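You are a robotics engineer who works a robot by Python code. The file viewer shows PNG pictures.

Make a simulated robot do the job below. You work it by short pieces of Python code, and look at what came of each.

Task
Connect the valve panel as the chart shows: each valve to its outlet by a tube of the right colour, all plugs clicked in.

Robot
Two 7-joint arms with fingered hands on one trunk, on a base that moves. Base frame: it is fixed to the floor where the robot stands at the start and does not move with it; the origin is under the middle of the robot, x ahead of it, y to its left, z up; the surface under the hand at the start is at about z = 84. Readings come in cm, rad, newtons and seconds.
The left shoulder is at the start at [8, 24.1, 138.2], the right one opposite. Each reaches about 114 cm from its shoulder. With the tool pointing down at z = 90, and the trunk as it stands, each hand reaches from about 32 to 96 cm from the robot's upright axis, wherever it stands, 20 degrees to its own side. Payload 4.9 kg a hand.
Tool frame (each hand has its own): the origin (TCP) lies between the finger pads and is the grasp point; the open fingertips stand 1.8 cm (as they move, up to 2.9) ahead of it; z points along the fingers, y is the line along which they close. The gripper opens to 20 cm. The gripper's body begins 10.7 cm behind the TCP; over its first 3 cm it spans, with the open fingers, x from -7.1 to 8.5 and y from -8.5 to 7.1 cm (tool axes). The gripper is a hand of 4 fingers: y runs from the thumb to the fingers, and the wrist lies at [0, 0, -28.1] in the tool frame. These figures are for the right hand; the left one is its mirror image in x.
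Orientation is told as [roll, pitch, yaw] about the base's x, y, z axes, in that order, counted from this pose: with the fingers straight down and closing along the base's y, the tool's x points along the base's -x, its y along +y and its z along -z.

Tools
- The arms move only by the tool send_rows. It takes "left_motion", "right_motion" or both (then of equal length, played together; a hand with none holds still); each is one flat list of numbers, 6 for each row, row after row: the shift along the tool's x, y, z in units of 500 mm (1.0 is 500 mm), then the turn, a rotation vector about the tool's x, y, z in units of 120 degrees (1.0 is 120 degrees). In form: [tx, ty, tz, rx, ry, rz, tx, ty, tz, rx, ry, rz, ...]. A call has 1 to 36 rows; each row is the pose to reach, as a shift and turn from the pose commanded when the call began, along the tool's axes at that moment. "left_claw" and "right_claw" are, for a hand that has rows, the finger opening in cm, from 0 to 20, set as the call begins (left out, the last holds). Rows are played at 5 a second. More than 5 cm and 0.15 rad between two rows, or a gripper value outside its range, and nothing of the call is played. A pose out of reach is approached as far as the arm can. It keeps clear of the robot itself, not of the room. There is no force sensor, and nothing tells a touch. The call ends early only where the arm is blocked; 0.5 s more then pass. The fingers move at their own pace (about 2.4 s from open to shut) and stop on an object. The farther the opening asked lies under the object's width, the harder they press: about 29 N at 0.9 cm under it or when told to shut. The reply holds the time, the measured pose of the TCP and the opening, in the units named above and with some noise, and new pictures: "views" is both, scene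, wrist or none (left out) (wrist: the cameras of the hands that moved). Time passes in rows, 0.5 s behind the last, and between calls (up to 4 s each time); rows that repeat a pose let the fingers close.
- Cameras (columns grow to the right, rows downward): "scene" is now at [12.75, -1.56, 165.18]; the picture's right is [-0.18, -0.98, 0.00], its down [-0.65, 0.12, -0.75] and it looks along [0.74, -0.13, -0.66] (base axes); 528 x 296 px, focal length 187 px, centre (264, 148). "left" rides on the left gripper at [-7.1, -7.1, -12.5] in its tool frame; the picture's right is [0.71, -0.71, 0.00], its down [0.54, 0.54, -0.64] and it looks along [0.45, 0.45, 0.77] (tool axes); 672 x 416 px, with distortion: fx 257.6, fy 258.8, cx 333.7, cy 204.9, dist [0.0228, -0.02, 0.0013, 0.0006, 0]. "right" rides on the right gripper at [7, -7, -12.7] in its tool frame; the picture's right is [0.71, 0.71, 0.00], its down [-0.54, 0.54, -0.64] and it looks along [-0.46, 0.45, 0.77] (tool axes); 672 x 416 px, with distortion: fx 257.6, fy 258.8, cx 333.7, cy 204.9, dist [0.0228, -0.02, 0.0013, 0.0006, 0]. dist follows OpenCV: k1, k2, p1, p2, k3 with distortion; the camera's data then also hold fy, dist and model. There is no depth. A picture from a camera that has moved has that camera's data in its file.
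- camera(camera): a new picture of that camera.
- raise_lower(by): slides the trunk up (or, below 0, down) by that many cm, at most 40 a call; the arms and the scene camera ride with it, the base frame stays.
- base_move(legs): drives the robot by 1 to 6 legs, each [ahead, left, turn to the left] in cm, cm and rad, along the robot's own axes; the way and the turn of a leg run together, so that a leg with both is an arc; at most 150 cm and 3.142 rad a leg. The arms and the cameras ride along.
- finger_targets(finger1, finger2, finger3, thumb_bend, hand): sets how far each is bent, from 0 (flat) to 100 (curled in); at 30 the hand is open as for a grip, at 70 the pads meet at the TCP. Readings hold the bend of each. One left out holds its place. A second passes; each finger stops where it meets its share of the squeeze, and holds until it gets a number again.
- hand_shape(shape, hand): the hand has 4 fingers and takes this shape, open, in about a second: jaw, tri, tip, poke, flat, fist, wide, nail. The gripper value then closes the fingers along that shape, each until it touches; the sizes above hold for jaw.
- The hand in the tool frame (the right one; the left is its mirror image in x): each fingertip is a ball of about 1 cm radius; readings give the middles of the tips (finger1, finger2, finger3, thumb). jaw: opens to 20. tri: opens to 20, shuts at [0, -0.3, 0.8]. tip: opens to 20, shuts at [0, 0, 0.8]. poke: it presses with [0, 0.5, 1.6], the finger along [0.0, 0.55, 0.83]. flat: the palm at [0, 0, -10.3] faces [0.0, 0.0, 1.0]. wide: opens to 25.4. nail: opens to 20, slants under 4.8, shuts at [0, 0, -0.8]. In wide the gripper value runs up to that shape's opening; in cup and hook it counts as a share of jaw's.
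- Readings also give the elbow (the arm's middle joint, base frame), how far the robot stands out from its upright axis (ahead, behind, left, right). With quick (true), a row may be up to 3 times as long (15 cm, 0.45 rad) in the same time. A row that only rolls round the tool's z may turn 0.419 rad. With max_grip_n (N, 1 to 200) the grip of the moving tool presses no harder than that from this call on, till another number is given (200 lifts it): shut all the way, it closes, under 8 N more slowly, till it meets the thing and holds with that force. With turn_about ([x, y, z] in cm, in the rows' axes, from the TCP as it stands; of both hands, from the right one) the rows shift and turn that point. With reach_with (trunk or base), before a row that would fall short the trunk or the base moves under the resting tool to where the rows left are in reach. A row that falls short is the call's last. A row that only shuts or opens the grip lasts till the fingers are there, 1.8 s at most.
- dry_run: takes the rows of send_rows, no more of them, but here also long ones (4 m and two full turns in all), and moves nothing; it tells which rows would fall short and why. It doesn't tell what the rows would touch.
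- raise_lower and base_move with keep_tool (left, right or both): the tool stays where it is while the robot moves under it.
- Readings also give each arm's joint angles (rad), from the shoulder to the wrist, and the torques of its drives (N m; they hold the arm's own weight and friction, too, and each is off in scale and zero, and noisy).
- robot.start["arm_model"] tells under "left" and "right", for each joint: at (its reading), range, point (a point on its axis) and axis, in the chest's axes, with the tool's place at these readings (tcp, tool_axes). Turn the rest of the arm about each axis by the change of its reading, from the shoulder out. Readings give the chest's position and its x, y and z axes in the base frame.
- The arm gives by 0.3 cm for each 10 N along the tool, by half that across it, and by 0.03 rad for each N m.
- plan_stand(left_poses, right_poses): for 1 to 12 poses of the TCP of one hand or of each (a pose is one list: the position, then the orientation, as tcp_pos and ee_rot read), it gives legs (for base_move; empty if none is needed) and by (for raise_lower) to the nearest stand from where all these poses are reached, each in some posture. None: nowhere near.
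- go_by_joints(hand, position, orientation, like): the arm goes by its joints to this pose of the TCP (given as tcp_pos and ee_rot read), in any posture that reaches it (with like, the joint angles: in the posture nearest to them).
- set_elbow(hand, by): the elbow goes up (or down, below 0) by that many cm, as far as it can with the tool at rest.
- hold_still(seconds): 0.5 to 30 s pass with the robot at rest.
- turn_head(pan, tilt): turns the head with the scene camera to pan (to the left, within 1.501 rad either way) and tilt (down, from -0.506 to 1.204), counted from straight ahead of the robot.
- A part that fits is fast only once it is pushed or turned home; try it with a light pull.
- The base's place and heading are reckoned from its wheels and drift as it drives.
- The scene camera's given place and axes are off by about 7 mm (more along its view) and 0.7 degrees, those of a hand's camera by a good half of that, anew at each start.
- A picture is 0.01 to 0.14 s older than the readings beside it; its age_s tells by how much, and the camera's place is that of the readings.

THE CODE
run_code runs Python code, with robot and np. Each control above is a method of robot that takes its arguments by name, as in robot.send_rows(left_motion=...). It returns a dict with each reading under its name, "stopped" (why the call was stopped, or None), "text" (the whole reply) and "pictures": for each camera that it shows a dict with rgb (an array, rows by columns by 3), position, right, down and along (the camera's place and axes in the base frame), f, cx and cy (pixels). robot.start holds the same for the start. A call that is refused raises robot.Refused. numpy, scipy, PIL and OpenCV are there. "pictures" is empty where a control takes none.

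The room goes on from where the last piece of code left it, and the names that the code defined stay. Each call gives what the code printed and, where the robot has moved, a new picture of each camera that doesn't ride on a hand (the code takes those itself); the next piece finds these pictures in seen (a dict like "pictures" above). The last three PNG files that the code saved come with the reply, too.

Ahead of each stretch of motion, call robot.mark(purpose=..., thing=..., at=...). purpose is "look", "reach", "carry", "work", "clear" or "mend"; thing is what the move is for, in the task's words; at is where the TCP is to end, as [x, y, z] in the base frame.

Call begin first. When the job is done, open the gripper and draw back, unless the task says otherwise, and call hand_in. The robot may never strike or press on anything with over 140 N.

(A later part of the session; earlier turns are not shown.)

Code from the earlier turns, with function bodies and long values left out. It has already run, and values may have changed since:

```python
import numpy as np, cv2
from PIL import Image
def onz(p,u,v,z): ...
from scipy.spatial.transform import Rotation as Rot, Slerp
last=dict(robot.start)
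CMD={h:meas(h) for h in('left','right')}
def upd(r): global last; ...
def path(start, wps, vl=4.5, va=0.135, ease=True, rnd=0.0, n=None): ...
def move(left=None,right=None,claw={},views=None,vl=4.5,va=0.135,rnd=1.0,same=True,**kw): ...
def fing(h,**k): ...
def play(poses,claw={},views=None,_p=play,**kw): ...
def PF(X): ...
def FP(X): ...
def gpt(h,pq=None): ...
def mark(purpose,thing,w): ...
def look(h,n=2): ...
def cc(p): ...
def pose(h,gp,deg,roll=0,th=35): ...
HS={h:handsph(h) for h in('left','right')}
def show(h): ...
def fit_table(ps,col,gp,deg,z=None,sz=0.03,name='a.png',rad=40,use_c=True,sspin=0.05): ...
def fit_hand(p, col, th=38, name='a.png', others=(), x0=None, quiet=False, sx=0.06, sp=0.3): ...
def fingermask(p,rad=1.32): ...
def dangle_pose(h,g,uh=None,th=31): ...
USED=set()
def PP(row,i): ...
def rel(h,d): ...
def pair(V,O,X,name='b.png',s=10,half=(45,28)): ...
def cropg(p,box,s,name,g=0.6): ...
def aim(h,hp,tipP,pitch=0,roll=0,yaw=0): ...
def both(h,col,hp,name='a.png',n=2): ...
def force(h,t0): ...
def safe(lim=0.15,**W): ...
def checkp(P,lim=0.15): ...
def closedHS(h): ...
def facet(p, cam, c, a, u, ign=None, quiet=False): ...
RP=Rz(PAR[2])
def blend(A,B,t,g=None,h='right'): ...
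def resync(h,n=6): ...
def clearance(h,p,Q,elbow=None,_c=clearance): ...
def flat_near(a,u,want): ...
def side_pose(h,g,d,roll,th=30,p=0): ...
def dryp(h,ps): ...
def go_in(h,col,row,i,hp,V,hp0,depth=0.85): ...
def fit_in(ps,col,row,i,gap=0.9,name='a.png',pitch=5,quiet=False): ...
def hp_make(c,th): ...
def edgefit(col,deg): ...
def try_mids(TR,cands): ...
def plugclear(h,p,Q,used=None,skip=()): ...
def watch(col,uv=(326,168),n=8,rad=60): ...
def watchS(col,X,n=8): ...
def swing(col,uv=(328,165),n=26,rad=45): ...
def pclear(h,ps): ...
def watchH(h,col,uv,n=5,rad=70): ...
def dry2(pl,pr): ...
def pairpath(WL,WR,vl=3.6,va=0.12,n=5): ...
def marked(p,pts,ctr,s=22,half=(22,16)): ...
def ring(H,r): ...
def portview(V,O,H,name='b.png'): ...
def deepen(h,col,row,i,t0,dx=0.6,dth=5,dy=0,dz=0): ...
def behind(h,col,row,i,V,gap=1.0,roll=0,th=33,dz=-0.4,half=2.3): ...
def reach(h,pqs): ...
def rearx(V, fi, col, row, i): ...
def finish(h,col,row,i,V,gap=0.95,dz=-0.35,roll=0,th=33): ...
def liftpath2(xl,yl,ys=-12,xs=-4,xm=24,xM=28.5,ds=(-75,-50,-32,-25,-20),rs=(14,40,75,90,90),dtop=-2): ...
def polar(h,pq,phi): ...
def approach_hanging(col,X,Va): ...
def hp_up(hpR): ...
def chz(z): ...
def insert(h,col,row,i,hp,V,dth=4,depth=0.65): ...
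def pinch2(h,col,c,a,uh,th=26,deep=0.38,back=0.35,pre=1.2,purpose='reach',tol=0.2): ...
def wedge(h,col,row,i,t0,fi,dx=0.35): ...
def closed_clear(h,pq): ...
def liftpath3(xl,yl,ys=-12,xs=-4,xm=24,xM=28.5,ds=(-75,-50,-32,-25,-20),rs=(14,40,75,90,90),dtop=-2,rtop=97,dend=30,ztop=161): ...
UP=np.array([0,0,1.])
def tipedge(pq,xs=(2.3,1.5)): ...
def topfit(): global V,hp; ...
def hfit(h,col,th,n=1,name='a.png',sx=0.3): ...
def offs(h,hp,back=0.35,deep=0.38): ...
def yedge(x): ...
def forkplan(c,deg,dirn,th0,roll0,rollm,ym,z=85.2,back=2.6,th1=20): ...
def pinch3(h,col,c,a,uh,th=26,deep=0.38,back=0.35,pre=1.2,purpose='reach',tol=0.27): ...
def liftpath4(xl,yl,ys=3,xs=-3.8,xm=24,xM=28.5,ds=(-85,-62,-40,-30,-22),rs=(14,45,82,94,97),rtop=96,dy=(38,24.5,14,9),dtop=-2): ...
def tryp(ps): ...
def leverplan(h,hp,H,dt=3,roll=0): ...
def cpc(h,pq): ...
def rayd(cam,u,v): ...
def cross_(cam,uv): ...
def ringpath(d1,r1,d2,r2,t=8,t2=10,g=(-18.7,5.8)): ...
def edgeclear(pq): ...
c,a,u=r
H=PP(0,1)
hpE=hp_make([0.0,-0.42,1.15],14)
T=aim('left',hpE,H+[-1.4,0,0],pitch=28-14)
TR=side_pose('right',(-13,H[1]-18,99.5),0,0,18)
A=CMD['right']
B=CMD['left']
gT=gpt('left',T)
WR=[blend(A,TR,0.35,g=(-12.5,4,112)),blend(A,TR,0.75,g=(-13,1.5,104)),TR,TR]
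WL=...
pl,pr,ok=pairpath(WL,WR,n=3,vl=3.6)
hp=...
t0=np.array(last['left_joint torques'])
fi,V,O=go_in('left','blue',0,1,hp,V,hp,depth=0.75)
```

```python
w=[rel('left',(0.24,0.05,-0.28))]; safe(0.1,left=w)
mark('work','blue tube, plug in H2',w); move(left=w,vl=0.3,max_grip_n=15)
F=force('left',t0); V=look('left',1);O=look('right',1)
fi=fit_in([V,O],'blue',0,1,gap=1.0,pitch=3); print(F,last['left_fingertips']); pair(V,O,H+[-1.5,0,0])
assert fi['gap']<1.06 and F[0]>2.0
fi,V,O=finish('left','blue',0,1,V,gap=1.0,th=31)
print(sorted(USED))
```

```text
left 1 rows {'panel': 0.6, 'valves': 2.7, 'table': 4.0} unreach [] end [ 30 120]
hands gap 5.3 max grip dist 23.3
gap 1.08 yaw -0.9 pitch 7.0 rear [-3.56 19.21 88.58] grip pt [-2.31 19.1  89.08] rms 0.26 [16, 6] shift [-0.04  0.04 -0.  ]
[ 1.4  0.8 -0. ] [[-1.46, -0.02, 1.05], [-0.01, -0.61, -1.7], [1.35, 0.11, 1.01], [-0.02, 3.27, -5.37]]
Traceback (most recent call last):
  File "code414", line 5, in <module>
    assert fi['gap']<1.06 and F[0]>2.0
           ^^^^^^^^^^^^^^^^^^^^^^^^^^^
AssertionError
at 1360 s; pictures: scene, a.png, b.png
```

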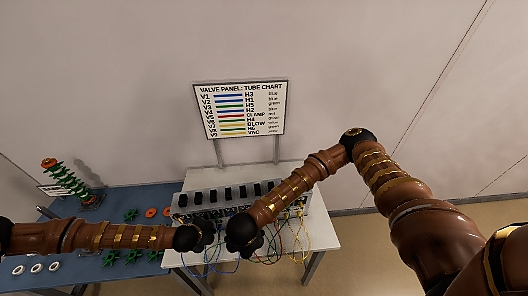

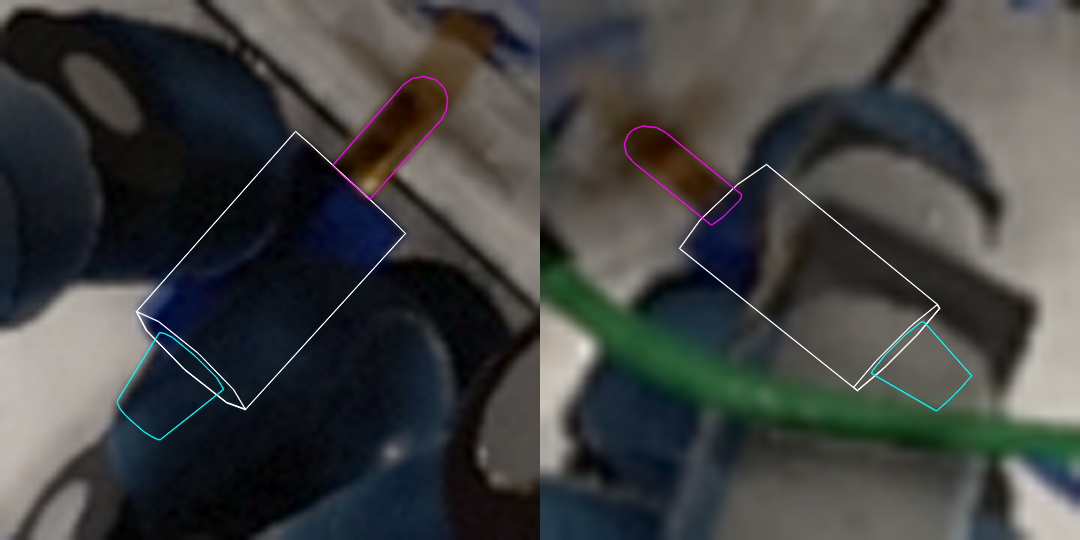

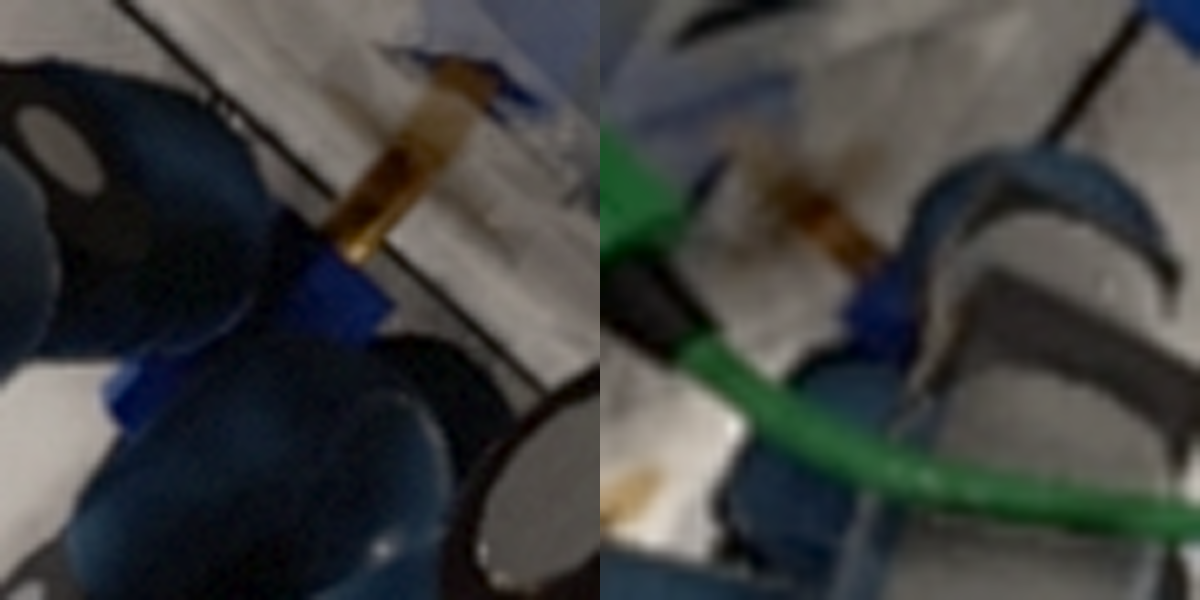

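```python
move(left=[rel('left',(0,0,0.08))],vl=0.3,max_grip_n=25)
fing('left',finger1=71.5,finger3=71.5)
w=[rel('left',(0.27,0,0.06))]; print(closed_clear('left',w[0]))
assert closed_clear('left',w[0])['panel']>0.15
move(left=w,vl=0.3,max_grip_n=25)
F=force('left',t0); V=look('left',1);O=look('right',1)
fi=fit_in([V,O],'blue',0,1,gap=1.0,pitch=3); print(F,last['left_fingertips'],last['left_bend']); pair(V,O,H+[-1.5,0,0])
```

```text
left [70.0, 81.0, 66.0, 100.0] [[-1.04, 0.03, 0.82], [-0.03, -0.5, -1.66], [1.55, 0.01, 1.12], [-0.02, 3.25, -5.4]] 5.55
{'panel': 0.4, 'valves': 2.4, 'table': 4.1}
gap 1.11 yaw 5.7 pitch 4.5 rear [-3.58 18.79 88.74] grip pt [-2.18 19.12 89.21] rms 0.19 [11, 4] shift [-0.02  0.03 -0.02]
[ 4.9 -0.1 -1.3] [[-1.08, 0.05, 0.83], [-0.03, -0.5, -1.66], [1.74, 0.12, 1.09], [-0.06, 3.3, -5.33]] [70.0, 81.0, 66.0, 100.0]
at 1363 s; pictures: scene, a.png, b.png
```

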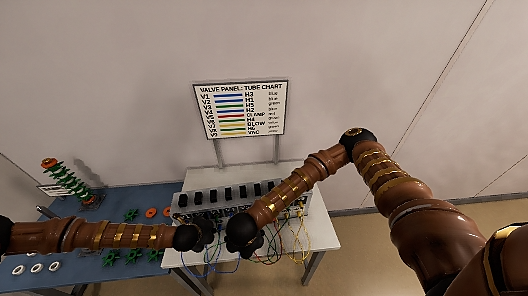

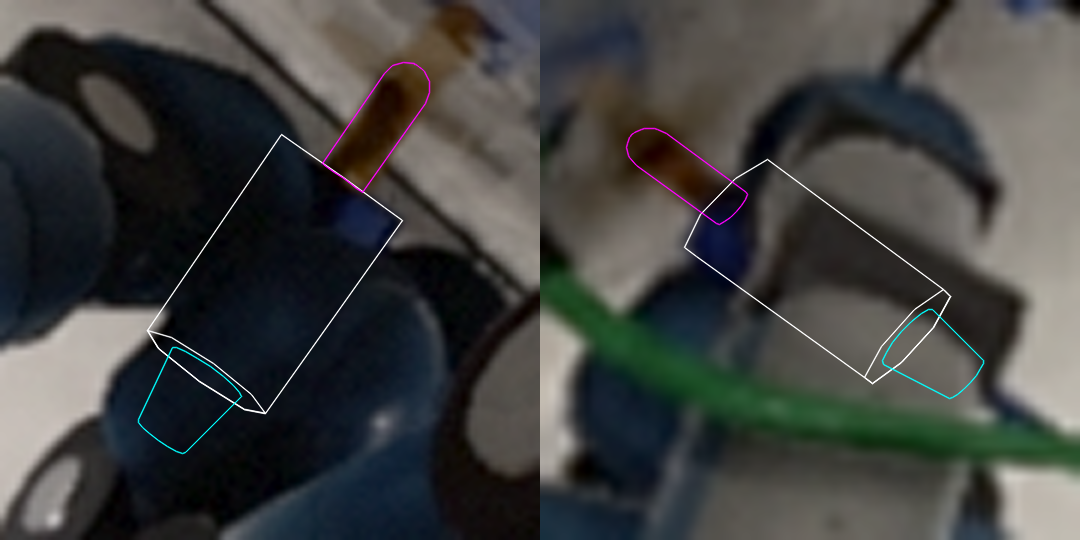

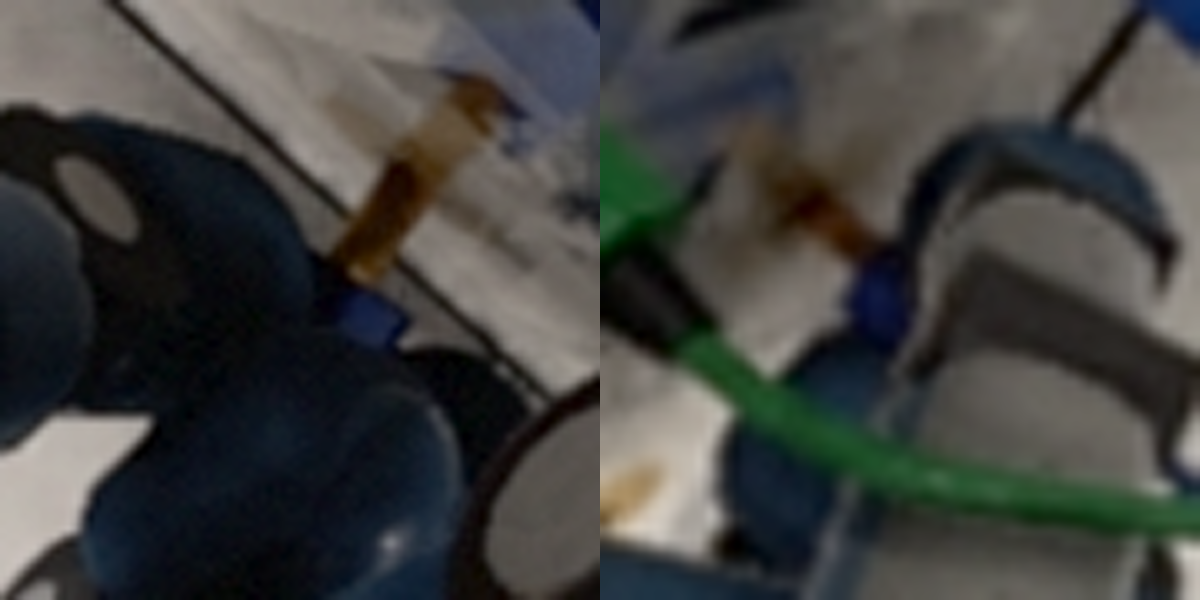

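```python
w=[rel('left',(0.02,0.22,0.03)),rel('left',(0.13,0.28,0.03))]; print(closed_clear('left',w[-1]))
assert closed_clear('left',w[-1])['panel']>0.15
move(left=w,vl=0.25,rnd=0.2,max_grip_n=25)
F=force('left',t0); V=look('left',1);O=look('right',1)
fi=fit_in([V,O],'blue',0,1,gap=1.0,pitch=3); print(F,last['left_fingertips'],last['left_bend']); pair(V,O,H+[-1.5,0,0])
```

```text
{'panel': 0.3, 'valves': 2.3, 'table': 4.1}
gap 1.03 yaw 2.7 pitch 4.2 rear [-3.52 18.99 88.77] grip pt [-2.09 19.32 89.26] rms 0.10 [8, 5] shift [-0.01  0.01 -0.01]
[ 6.   0.7 -2.8] [[-0.88, 0.07, 0.72], [-0.03, -0.5, -1.66], [1.71, 0.17, 1.08], [-0.06, 3.3, -5.33]] [70.0, 81.0, 66.0, 100.0]
at 1364 s; pictures: scene, a.png, b.png
```

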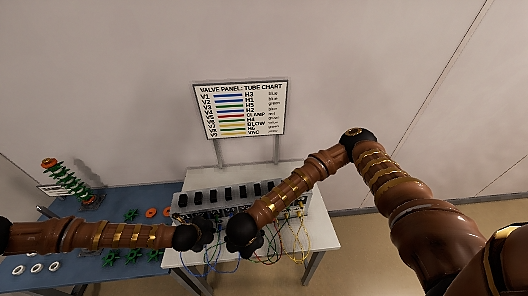

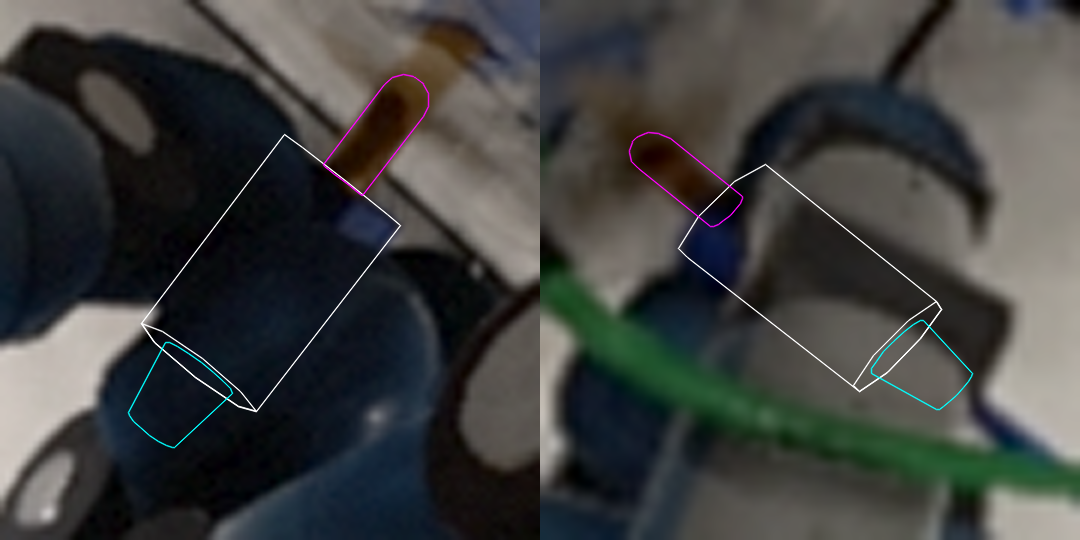

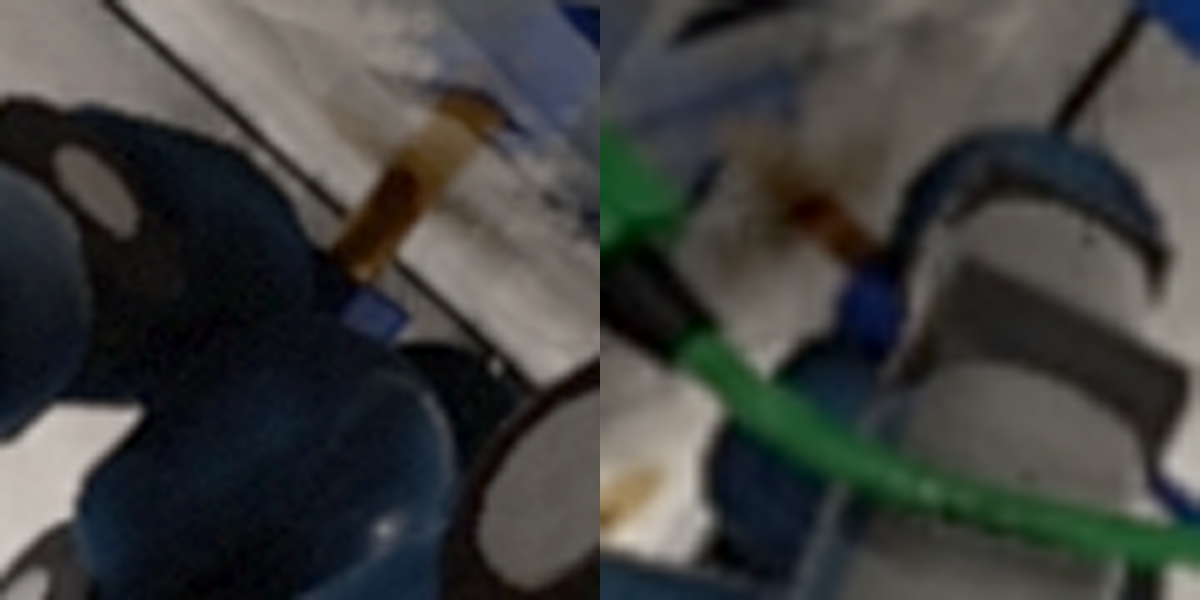

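```python
fi,V,O=finish('left','blue',0,1,V,gap=1.0,th=31)
print(sorted(USED))
```

```text
left 1 rows {'panel': 3.2, 'valves': 5.7, 'table': 3.6} unreach [] end [ 50 120]
hands gap 4.2 max grip dist 22.7
left [66.0, 81.0, 63.0, 100.0] [[-2.03, 0.08, 0.78], [-0.03, -0.5, -1.66], [2.78, -0.01, 0.92], [-0.06, 3.3, -5.33]] 5.7
gap 1.03 yaw 2.7 pitch 5.1 rear [-3.51 19.   88.7 ] grip pt [-4.45 19.31 88.79] rms 0.29 [81, 36] shift [-0.01 -0.01  0.  ]
cover 1.0
left [71.0, 81.0, 68.0, 100.0] [[-0.77, -0.02, 0.54], [0.04, -0.63, -1.65], [1.3, -0.05, 0.95], [-0.06, 3.3, -5.33]] 5.32
left off by [-0.22  0.57  0.14] [ 0.    0.01 -0.  ]
force [16.9 -2.5 -7.1] [-0.66, 0.48, 0.66] [1.45, 0.56, 1.1]
gap 0.07 yaw 4.0 pitch 1.8 rear [-2.56 18.98 88.94] grip pt [-3.02 19.27 89.11] rms 0.25 [62, 34] shift [-0.04  0.06 -0.02]
gap 0.10 yaw 3.3 pitch -0.2 rear [-2.59 19.   89.01] grip pt [-3.9  19.31 89.04] rms 0.26 [72, 35] shift [-0.12  0.08  0.04]
tips [-0.69, -0.43, 0.71] [1.47, -0.11, 1.1]
rear [-2.54, -2.3, -2.22]
[(0, 1), (0, 2), (0, 3), (0, 4), (0, 5), (0, 6), (0, 7), (0, 8), (1, 0), (1, 2), (1, 3), (1, 4), (1, 5), (1, 6), (1, 7), (1, 8)]
at 1372 s; pictures: scene, c.png, a.png, b.png
```

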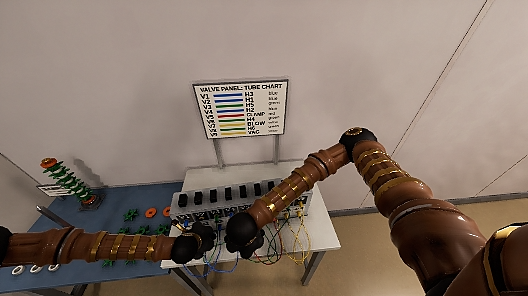

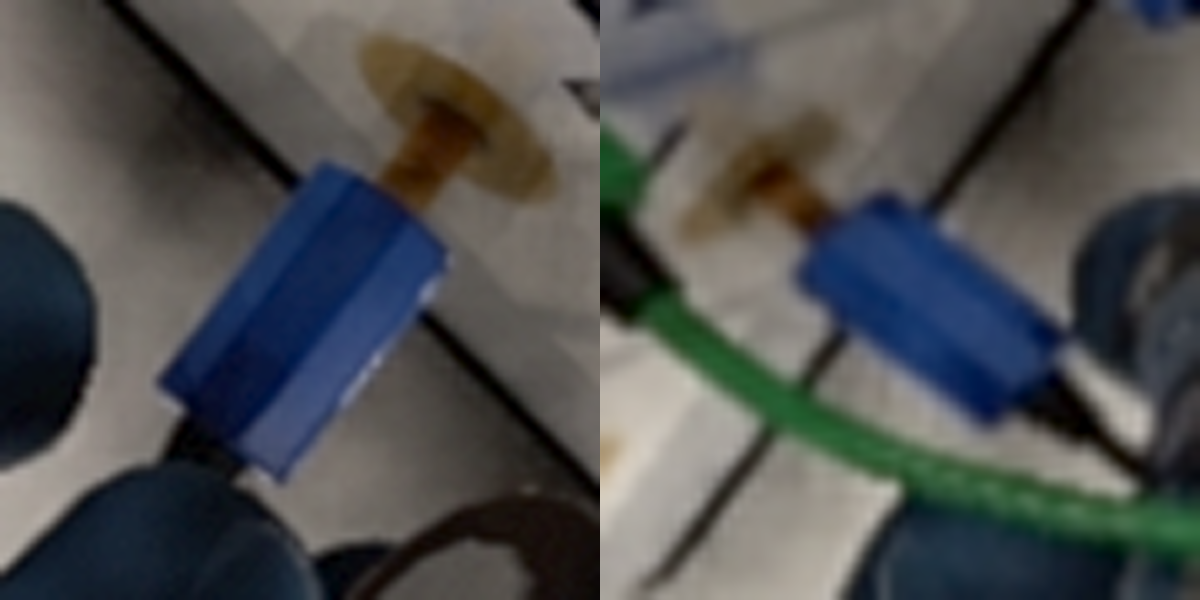

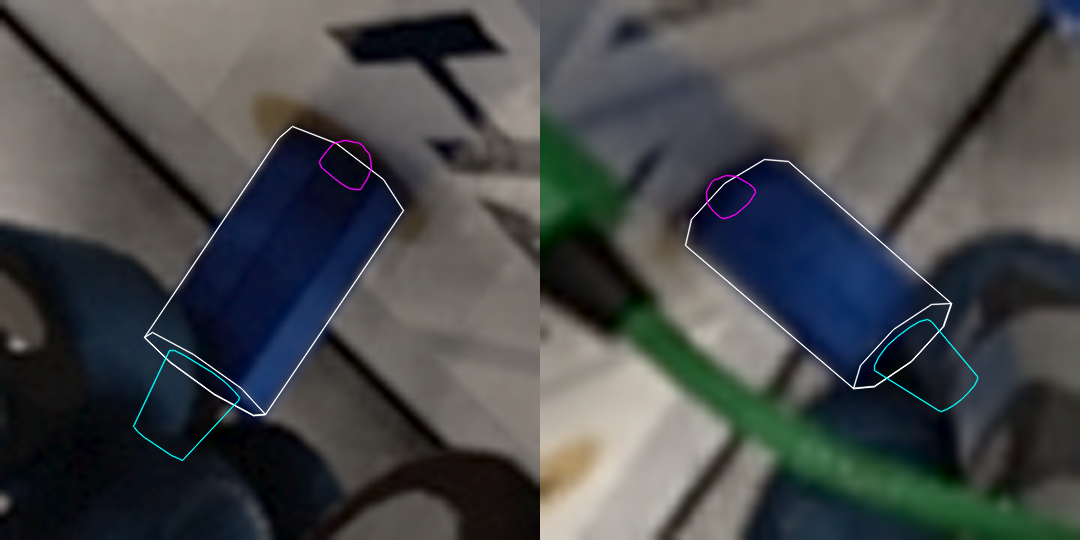

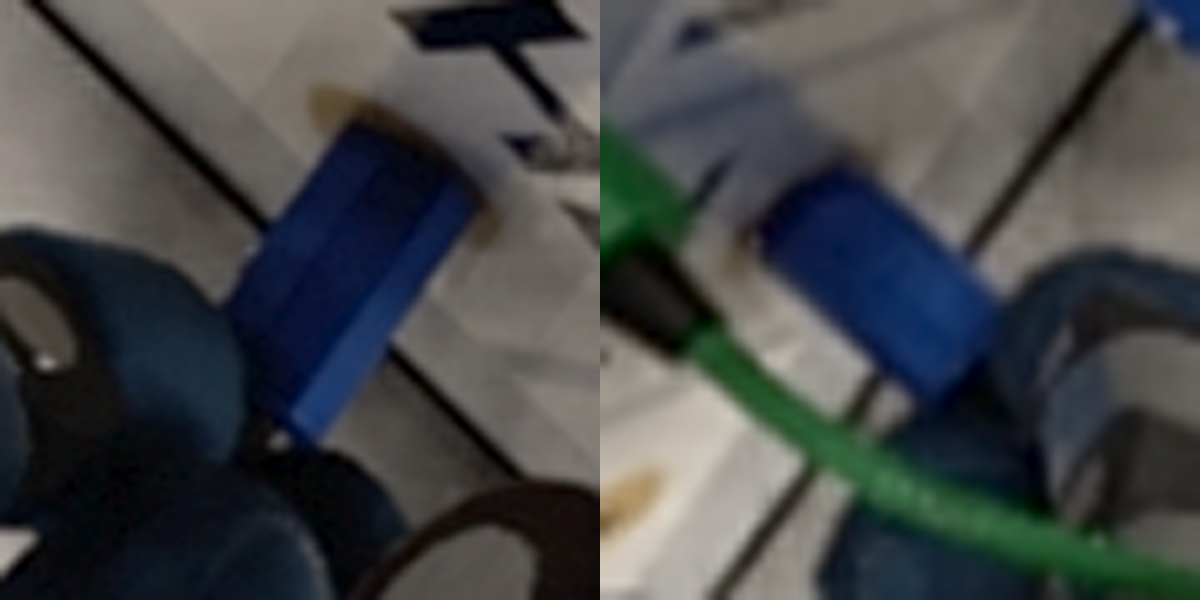

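```python
print(clearance('left',*CMD['left']).keys())
A=CMD['right']
for ro in (0,-6,-12):
    for th0 in (8,14,20):
        o=[]
        for g in ((18.9,-27.9,89.5),(18.95,-29.4,85.4)):
            P_=side_pose('right',g,-92,ro,th0); o.append({k:round(float(v),1) for k,v in clearance('right',*P_).items() if v<4})
        print(ro,th0,o)
USED2=USED|{(1,1)}
H=PP(0,0)
for ro in (20,30,40,50,60):
    for t_ in (28,33):
        P_=side_pose('left',H+[-2.3,0,0],0,ro,t_)
        keep=HS['left'].copy(); HS['left']=closedHS('left'); pc=plugclear('left',*P_,used=USED2); HS['left']=keep
        print(ro,t_,closed_clear('left',P_),pc,plugclear('left',*side_pose('left',H+[-2.3,0,0],0,ro,t_),used=USED2).get((1,0)))
Q1=side_pose('left',H,0,40,30)[1]; print([np.degrees(np.linalg.norm(Rot.from_matrix(pose('left',H,0,s*40,30)[1].T@Q1).as_rotvec())).round(1) for s in (1,-1)])
S=robot.camera(camera='scene')['pictures']['scene']; cropg(S,(0,140,220,296),6,'c.png',g=0.9)
for uv in [(88,242),(170,200),(160,266),(143,212),(123,214),(115,255)]: print(uv,PF(onz(S,*uv,84.1)).round(1))
```

```text
dict_keys(['panel', 'valves', 'table', 'wall', 'chart', 'posts', 'pole'])
0 8 [{'panel': 0.6, 'valves': 3.7}, {'panel': 0.7, 'valves': 3.7, 'table': 0.3}]
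0 14 [{'panel': -0.4, 'valves': 3.7}, {'panel': 0.6, 'valves': 3.8, 'table': 0.3}]
0 20 [{'panel': -0.3, 'valves': 2.7}, {'panel': -0.5, 'valves': 3.7, 'table': 0.3}]
-6 8 [{'panel': 1.2}, {'panel': 1.3, 'table': -0.0}]
-6 14 [{'panel': 1.2}, {'panel': 1.3, 'table': -0.0}]
-6 20 [{'panel': 1.2}, {'panel': 1.1, 'table': -0.0}]
-12 8 [{'panel': 1.9, 'table': 3.8}, {'panel': 1.9, 'table': -0.3}]
-12 14 [{'panel': 1.9, 'table': 3.8}, {'panel': 1.9, 'table': -0.3}]
-12 20 [{'panel': 1.9, 'table': 3.8}, {'panel': 1.9, 'table': -0.3}]
20 28 {'panel': 0.8, 'valves': 4.1, 'table': 3.4} {(1, 0): (1.0, 2.0), (1, 1): (1.9, 1.3)} (1.0, 2.0)
20 33 {'panel': 1.3, 'valves': 4.9, 'table': 3.4} {(1, 0): (1.1, 1.6), (1, 1): (2.2, 1.2)} (1.1, 1.6)
30 28 {'panel': 0.8, 'valves': 5.1, 'table': 3.1} {(1, 0): (1.7, 0.7), (1, 1): (2.6, 2.3)} (2.0, 1.2)
30 33 {'panel': 1.3, 'valves': 5.7, 'table': 3.1} {(1, 0): (2.2, 1.0), (1, 1): (2.7, 2.2)} (2.2, 1.4)
40 28 {'panel': 0.8, 'table': 2.9} {(1, 0): (0.9, -0.0)} (1.1, 0.3)
40 33 {'panel': 1.3, 'table': 2.8} {(1, 0): (1.3, 0.2)} (1.5, 0.5)
50 28 {'panel': 0.8, 'table': 2.2} {(1, 0): (0.3, -0.9)} (0.2, -0.6)
50 33 {'panel': 1.3, 'table': 2.0} {(1, 0): (0.7, -0.9)} (0.7, -0.5)
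60 28 {'panel': 0.9, 'table': 0.9} {(1, 0): (0.6, -0.2)} (0.3, -0.5)
60 33 {'panel': 1.3, 'table': 0.8} {(1, 0): (0.9, -0.4)} (0.6, -0.8)
[np.float64(80.0), np.float64(0.0)]
(88, 242) [ 5.4 73.  84.1]
(170, 200) [22.6 39.9 84.1]
(160, 266) [-10.8  37.6  84.1]
(143, 212) [17.3 52.5 84.1]
(123, 214) [17.9 62.4 84.1]
(115, 255) [-2.8 58.3 84.1]
at 1372 s; pictures: c.png
```

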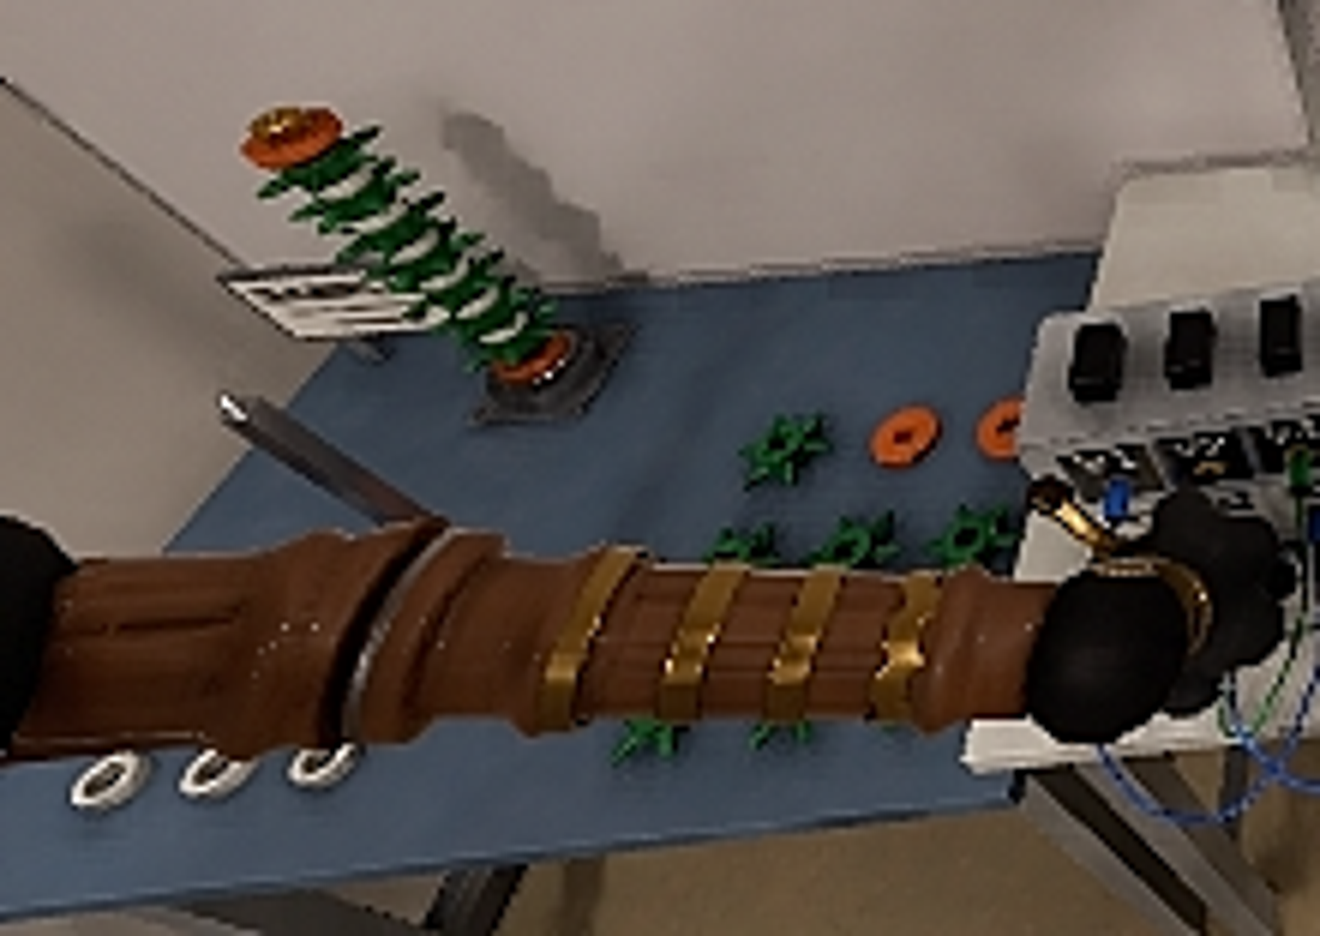

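```python
A=CMD['right'];B=CMD['left']; gB=gpt('left',B)
TL=dangle_pose('left',(-9.6,17.3,113.5),th=28)
TR=side_pose('right',(19.0,-27.9,89.5),-92,-10,14)
WR=[blend(A,TR,0.08,g=(-11,-3,109)),blend(A,TR,0.4,g=(3,-19,116)),blend(A,TR,0.9,g=(19.5,-29,113)),blend(A,TR,1.0,g=(19.8,-28.3,100)),TR]
WL=[blend(B,TL,0.0,g=gB+[-2.2,0,3.5],h='left'),blend(B,TL,0.1,g=(-9.5,19.2,102),h='left'),blend(B,TL,0.7,g=(-10.5,18,111),h='left'),TL,TL]
pl,pr,ok=pairpath(WL,WR,n=3,vl=4.2)
if ok:
    mark('clear','blue tube, plug in H2',pl)
    fing('left',finger1=65.5,finger3=65)
    mark('reach','last blue tube, its plug',pr)
    play({'left':pl,'right':pr},max_grip_n=15)
    resync('right')
    V=look('right',3)
    c,deg=fit_table([V],'blue',np.array([18.9,-31.9,84.72]),-93,z=84.72)
    print(c,deg); show('right')
    Image.fromarray(V['rgb']).resize((1344,832)).save('b.png')
```

```text
left 31 rows {'panel': 2.9, 'valves': 5.3, 'table': 4.3} unreach []
right 31 rows {'panel': 1.8, 'valves': 4.5, 'table': 3.9} unreach []
hands gap 4.7 max grip dist 58.6
True True {(0, 1): (1.4, 1.5), (1, 2): (3.3, -0.7), (0, 2): (1.7, 1.6), (1, 0): (3.3, -0.8)} {}
left [65.0, 81.0, 65.0, 100.0] [[-2.2, 0.02, 0.78], [0.04, -0.63, -1.65], [2.21, 0.05, 0.79], [0.02, 3.31, -5.38]] 5.79
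resync right [ 0.04 -0.1  -0.06] [0.  0.  0.4]
blue [ 18.85 -31.75  84.72] yaw -94.4 pitch/spin [-0.2 -0.2] rms px 0.26 n 136
[ 18.85 -31.75  84.72] -94.35798817722817
right grip [ 19.14 -28.09  89.51] q [ 0.48  1.26 -1.84  1.02 -1.8   1.47  2.21] elbow [ -9.54 -40.02 133.64] tips [[1.04, 0.02, 0.78], [-0.05, -0.36, -1.6], [-1.04, -0.03, 0.76], [-0.01, 3.26, -5.37]]
at 1380 s; pictures: scene, a.png, b.png
```

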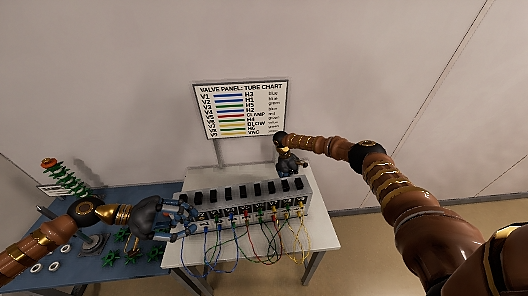

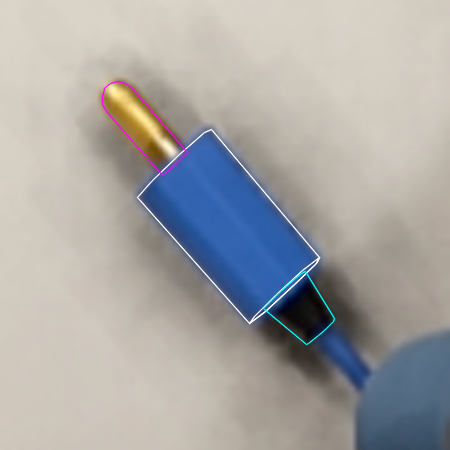

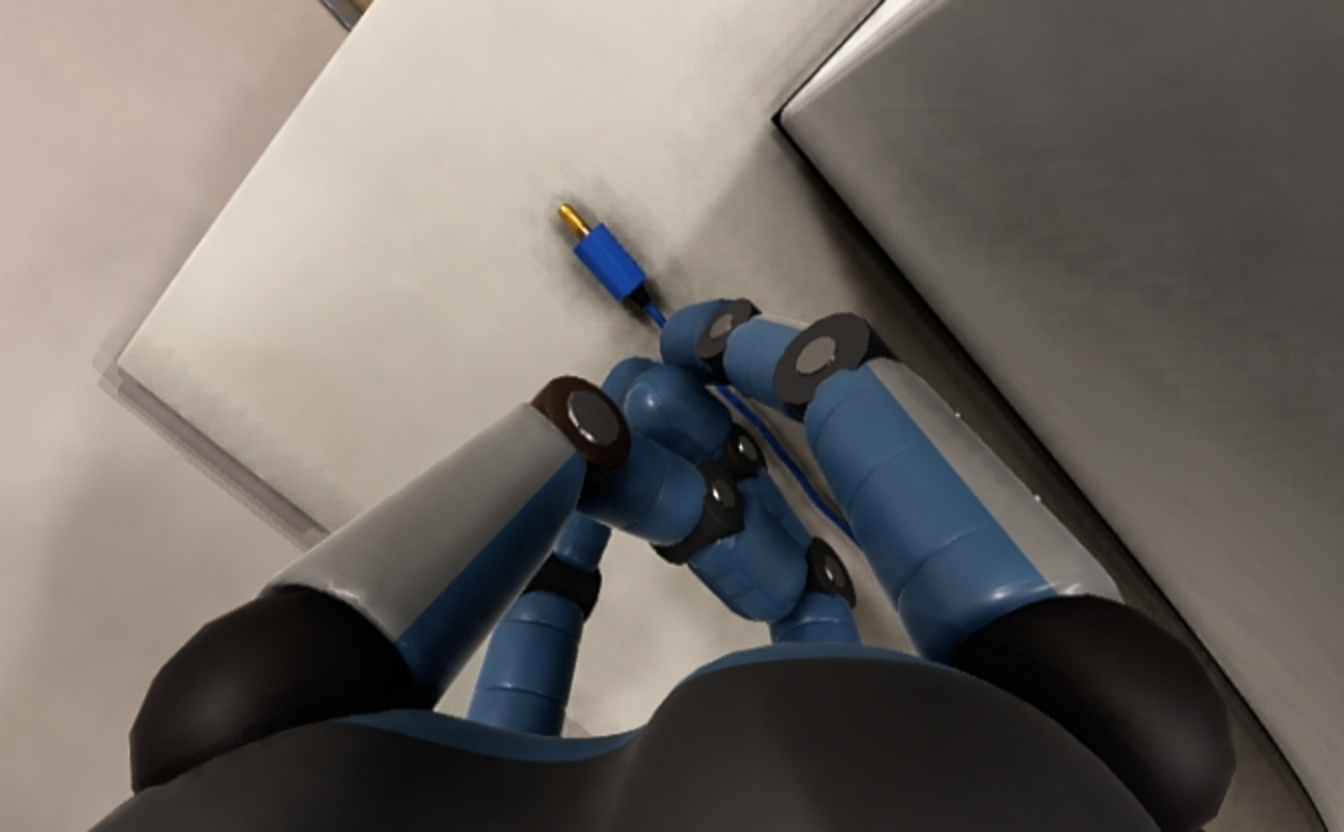

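```python
w1,w2,g1=forkplan(c,deg,-91,13,-9,-6,-37,th1=18)
ps=path(CMD['right'],w1+w2,1.5,0.07,rnd=0.6)
ok=checkp({'right':ps},0.6)
cl=[closed_clear('right',pq) for pq in ps]; print(g1,{k:min(c_.get(k,9) for c_ in cl) for k in ('table','panel','valves')})
assert min(c_.get('table',9) for c_ in cl)>-0.05 and min(c_.get('panel',9) for c_ in cl)>1 and dryp('right',ps)
mark('reach','last blue tube, its plug',w1)
fing('right',finger1=69.2,finger3=69.2)
move(right=w1,vl=1.6,rnd=0.6)
mark('work','last blue tube, slide its plug to the table edge',w2)
move(right=w2,vl=1.3)
fing('right',finger1=63.5,finger3=63.5)
V,r=edgefit('blue',-93)
c,a,u=r
u2=facet(V,cc(V),FP(c),RP@a,RP@u,fingermask(V))
print(flat_near(a,u,UP),flat_near(a,u2[0]@RP,UP)); show('right')
Image.fromarray(V['rgb']).resize((1344,832)).save('b.png')
```

```text
right 14 rows {'panel': 1.6, 'valves': 5.5, 'table': -0.2} unreach []
hands gap 43.3 max grip dist 72.6
[ 18.8  -43.28  85.2 ] {'table': 0.0, 'panel': 2.2, 'valves': 5.8}
right [69.0, 80.0, 69.0, 100.0] [[1.23, 0.02, 0.85], [-0.01, -0.42, -1.49], [-1.18, 0.04, 0.75], [0.02, 3.33, -5.27]] 5.57
right [66.0, 80.0, 66.0, 100.0] [[1.95, -0.05, 0.69], [0.05, -0.44, -1.46], [-2.23, -0.34, 0.63], [0.08, 3.42, -5.33]] 5.65
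blue [ 18.46 -45.3   84.15] a [-0.07 -0.97 -0.21] u [-0.7  -0.1   0.71] rms 0.09 n 143 sd [0.02 0.04 0.11] [0.3 1.3 8.1]
facet: turn -4.2 contrast 19.2 rows 15
[ 0.01 -0.21  0.98] [ 0.08 -0.22  0.97]
right grip [ 18.69 -43.42  85.03] q [ 0.72  1.24 -1.95  1.13 -2.    1.28  2.24] elbow [-15.18 -48.67 132.17] tips [[1.95, -0.05, 0.69], [0.05, -0.44, -1.46], [-2.23, -0.34, 0.63], [0.08, 3.42, -5.33]]
at 1387 s; pictures: scene, a.png, b.png
```

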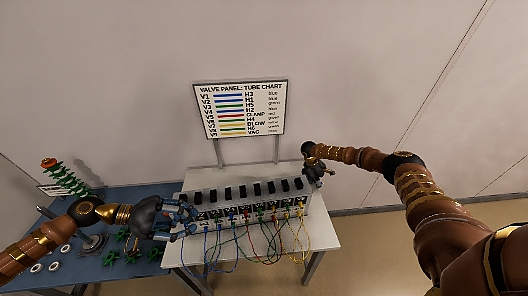

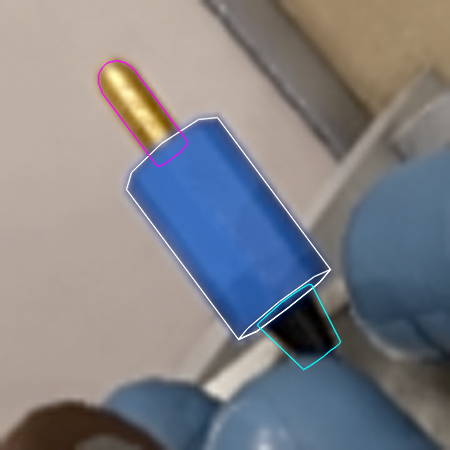

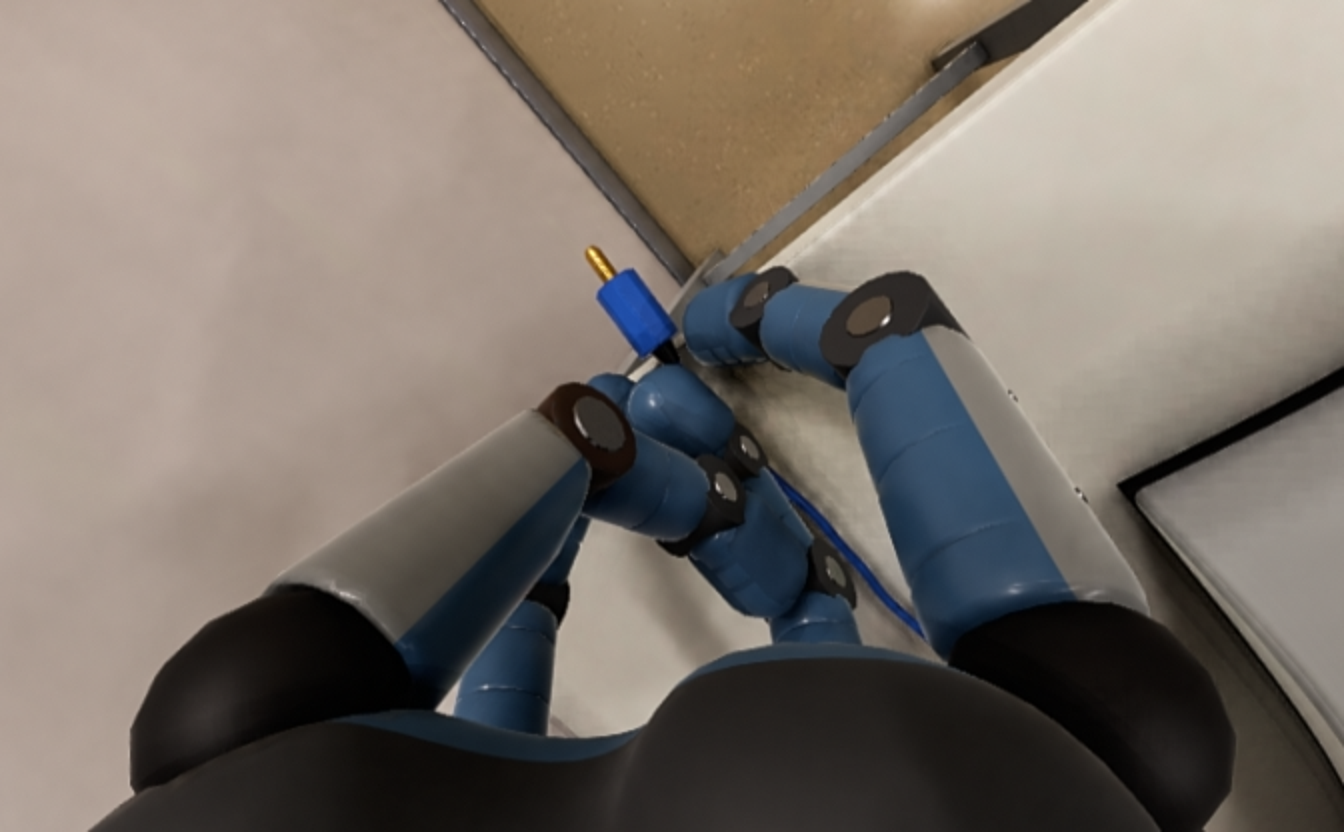

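```python
hpR=pinch3('right','blue',c,a,(0.05,-0.22,0.97),th=27,deep=0.3,back=0.18,pre=1.3)
show('right')
for ds,rs,ys in [((-75,-50,-32,-25,-20),(8,40,78,92,97),13),((-75,-50,-32,-25,-20),(8,35,65,85,97),13)]:
    print(ds,rs,tryp(liftpath4(21.7,4.3,ys=ys,ds=ds,rs=rs,rtop=97,xm=26)),dryp('right',liftpath4(21.7,4.3,ys=ys,ds=ds,rs=rs,rtop=97,xm=26)))
```

```text
right 2 rows {'table': 0.4} unreach [] end [ 30 120]
hands gap 54.0 max grip dist 74.7
right c [-0.19 -0.36  0.76] tip [-0.24 -2.76  2.  ] theta 27.4 yaw 1.1 spin 3 pinch behind/above 0.34 -0.26 rms 0.18 n 129 sd [0.08 0.06 0.17] [0.7 1.5]
offset x,along,up -0.18 0.12 -0.1
right [67.0, 81.0, 67.0, 100.0] [[1.58, 0.05, 1.02], [0.06, -0.55, -1.63], [-1.6, -0.01, 1.06], [-0.01, 3.25, -5.38]] 5.86
spacing 3.18 [1.58 0.05 1.02] [-1.6  -0.01  1.06]
right c [ 0.02 -0.34  1.03] tip [ 0.08 -2.63  2.47] theta 32.3 yaw -1.4 spin 0 pinch behind/above 0.3 -0.21 rms 0.21 n 105 sd [0.05 0.04 0.09] [0.8 1.2]
right grip [ 18.39 -45.11  83.88] q [ 0.71  1.22 -1.91  1.   -1.91  1.28  2.09] elbow [-15.2  -47.93 131.28] tips [[1.58, 0.05, 1.02], [0.06, -0.55, -1.63], [-1.6, -0.01, 1.06], [-0.01, 3.25, -5.38]]
(-75, -50, -32, -25, -20) (8, 40, 78, 92, 97) (np.True_, True, '', "right 48 rows {'panel': 2.0, 'valves': 4.6, 'table': 0.3} unreach []") True
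(-75, -50, -32, -25, -20) (8, 35, 65, 85, 97) (np.True_, True, '', "right 48 rows {'panel': 2.1, 'valves': 4.8, 'table': 0.3} unreach []") True
at 1390 s; pictures: scene, b.png
```

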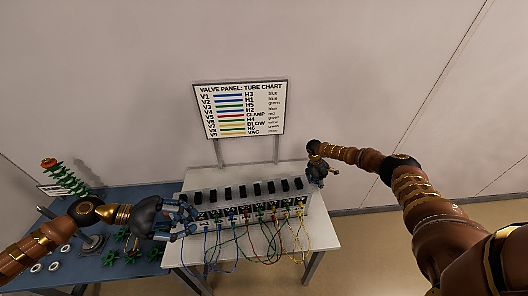

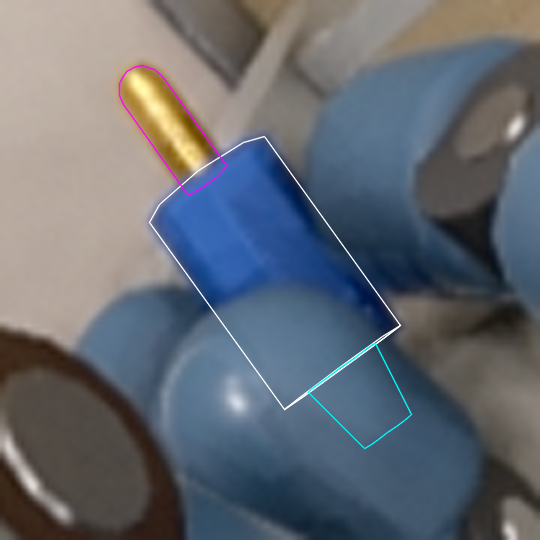

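```python
ps=liftpath4(21.7,4.3,ys=13,ds=(-75,-50,-32,-25,-20),rs=(8,40,78,92,97),rtop=96,xm=26)
G=np.array([gpt('right',p_) for p_ in ps]); hang=G[24:]+[-6,0,-50.4]; print(hang[(hang[:,0]<14)&(hang[:,0]>-1)].round(1).tolist())
assert (hang[(hang[:,0]<12)&(hang[:,0]>-1),2]>109.5).all()
assert checkp({'right':ps},0.8)
mark('carry','last blue tube',ps)
fing('left',finger1=62.5,finger3=62.5)
k=len(ps)-36
play({'right':ps[:k]},max_grip_n=15)
T=np.array(last['right_fingertips']); print(T[0],T[2]); assert 2.5<np.linalg.norm(T[0]-T[2])<3.4
play({'right':ps[k:]},max_grip_n=15)
upd(robot.hold_still(seconds=5))
V=look('right',1); print(V['tips'])
Va=watchH('left','blue',(320,163),n=4,rad=35)
hpR=fit_hand(V,'blue',20,sp=0.25,x0=[0,-0.4,1.0,np.radians(8),0,0],name='a.png')
cropg(Va,(240,90,420,250),5,'b.png',g=0.7)
```

```text
[[12.5, 7.3, 110.5], [10.0, 8.8, 111.3], [7.0, 10.1, 111.6], [3.9, 11.2, 111.6], [0.6, 12.0, 111.4]]
right 48 rows {'panel': 2.0, 'valves': 4.6, 'table': 0.3} unreach []
hands gap 32.0 max grip dist 74.3
left [62.0, 80.0, 62.0, 100.0] [[-2.93, -0.01, 0.82], [0.05, -0.39, -1.44], [3.09, -0.02, 0.87], [0.02, 3.42, -5.36]] 6.02
[1.53 0.11 1.2 ] [-1.61 -0.13  1.05]
right off by [ 0.1  -0.28  0.11] [ 0.    0.   -0.01]
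[[ 1.63  0.01  1.17]
 [-0.01 -0.64 -1.73]
 [-1.61 -0.13  1.05]
 [ 0.03  3.18 -5.4 ]]
[[310.6, 169.6], [310.5, 169.8], [310.6, 169.8], [311.0, 169.5]]
right c [-0.04 -0.37  1.25] tip [-0.29 -2.58  2.78] theta 34.4 yaw 5.7 spin 2 pinch behind/above 0.34 -0.05 rms 0.17 n 101 sd [0.05 0.04 0.11] [0.7 1.2]
at 1409 s; pictures: scene, a.png, b.png
```

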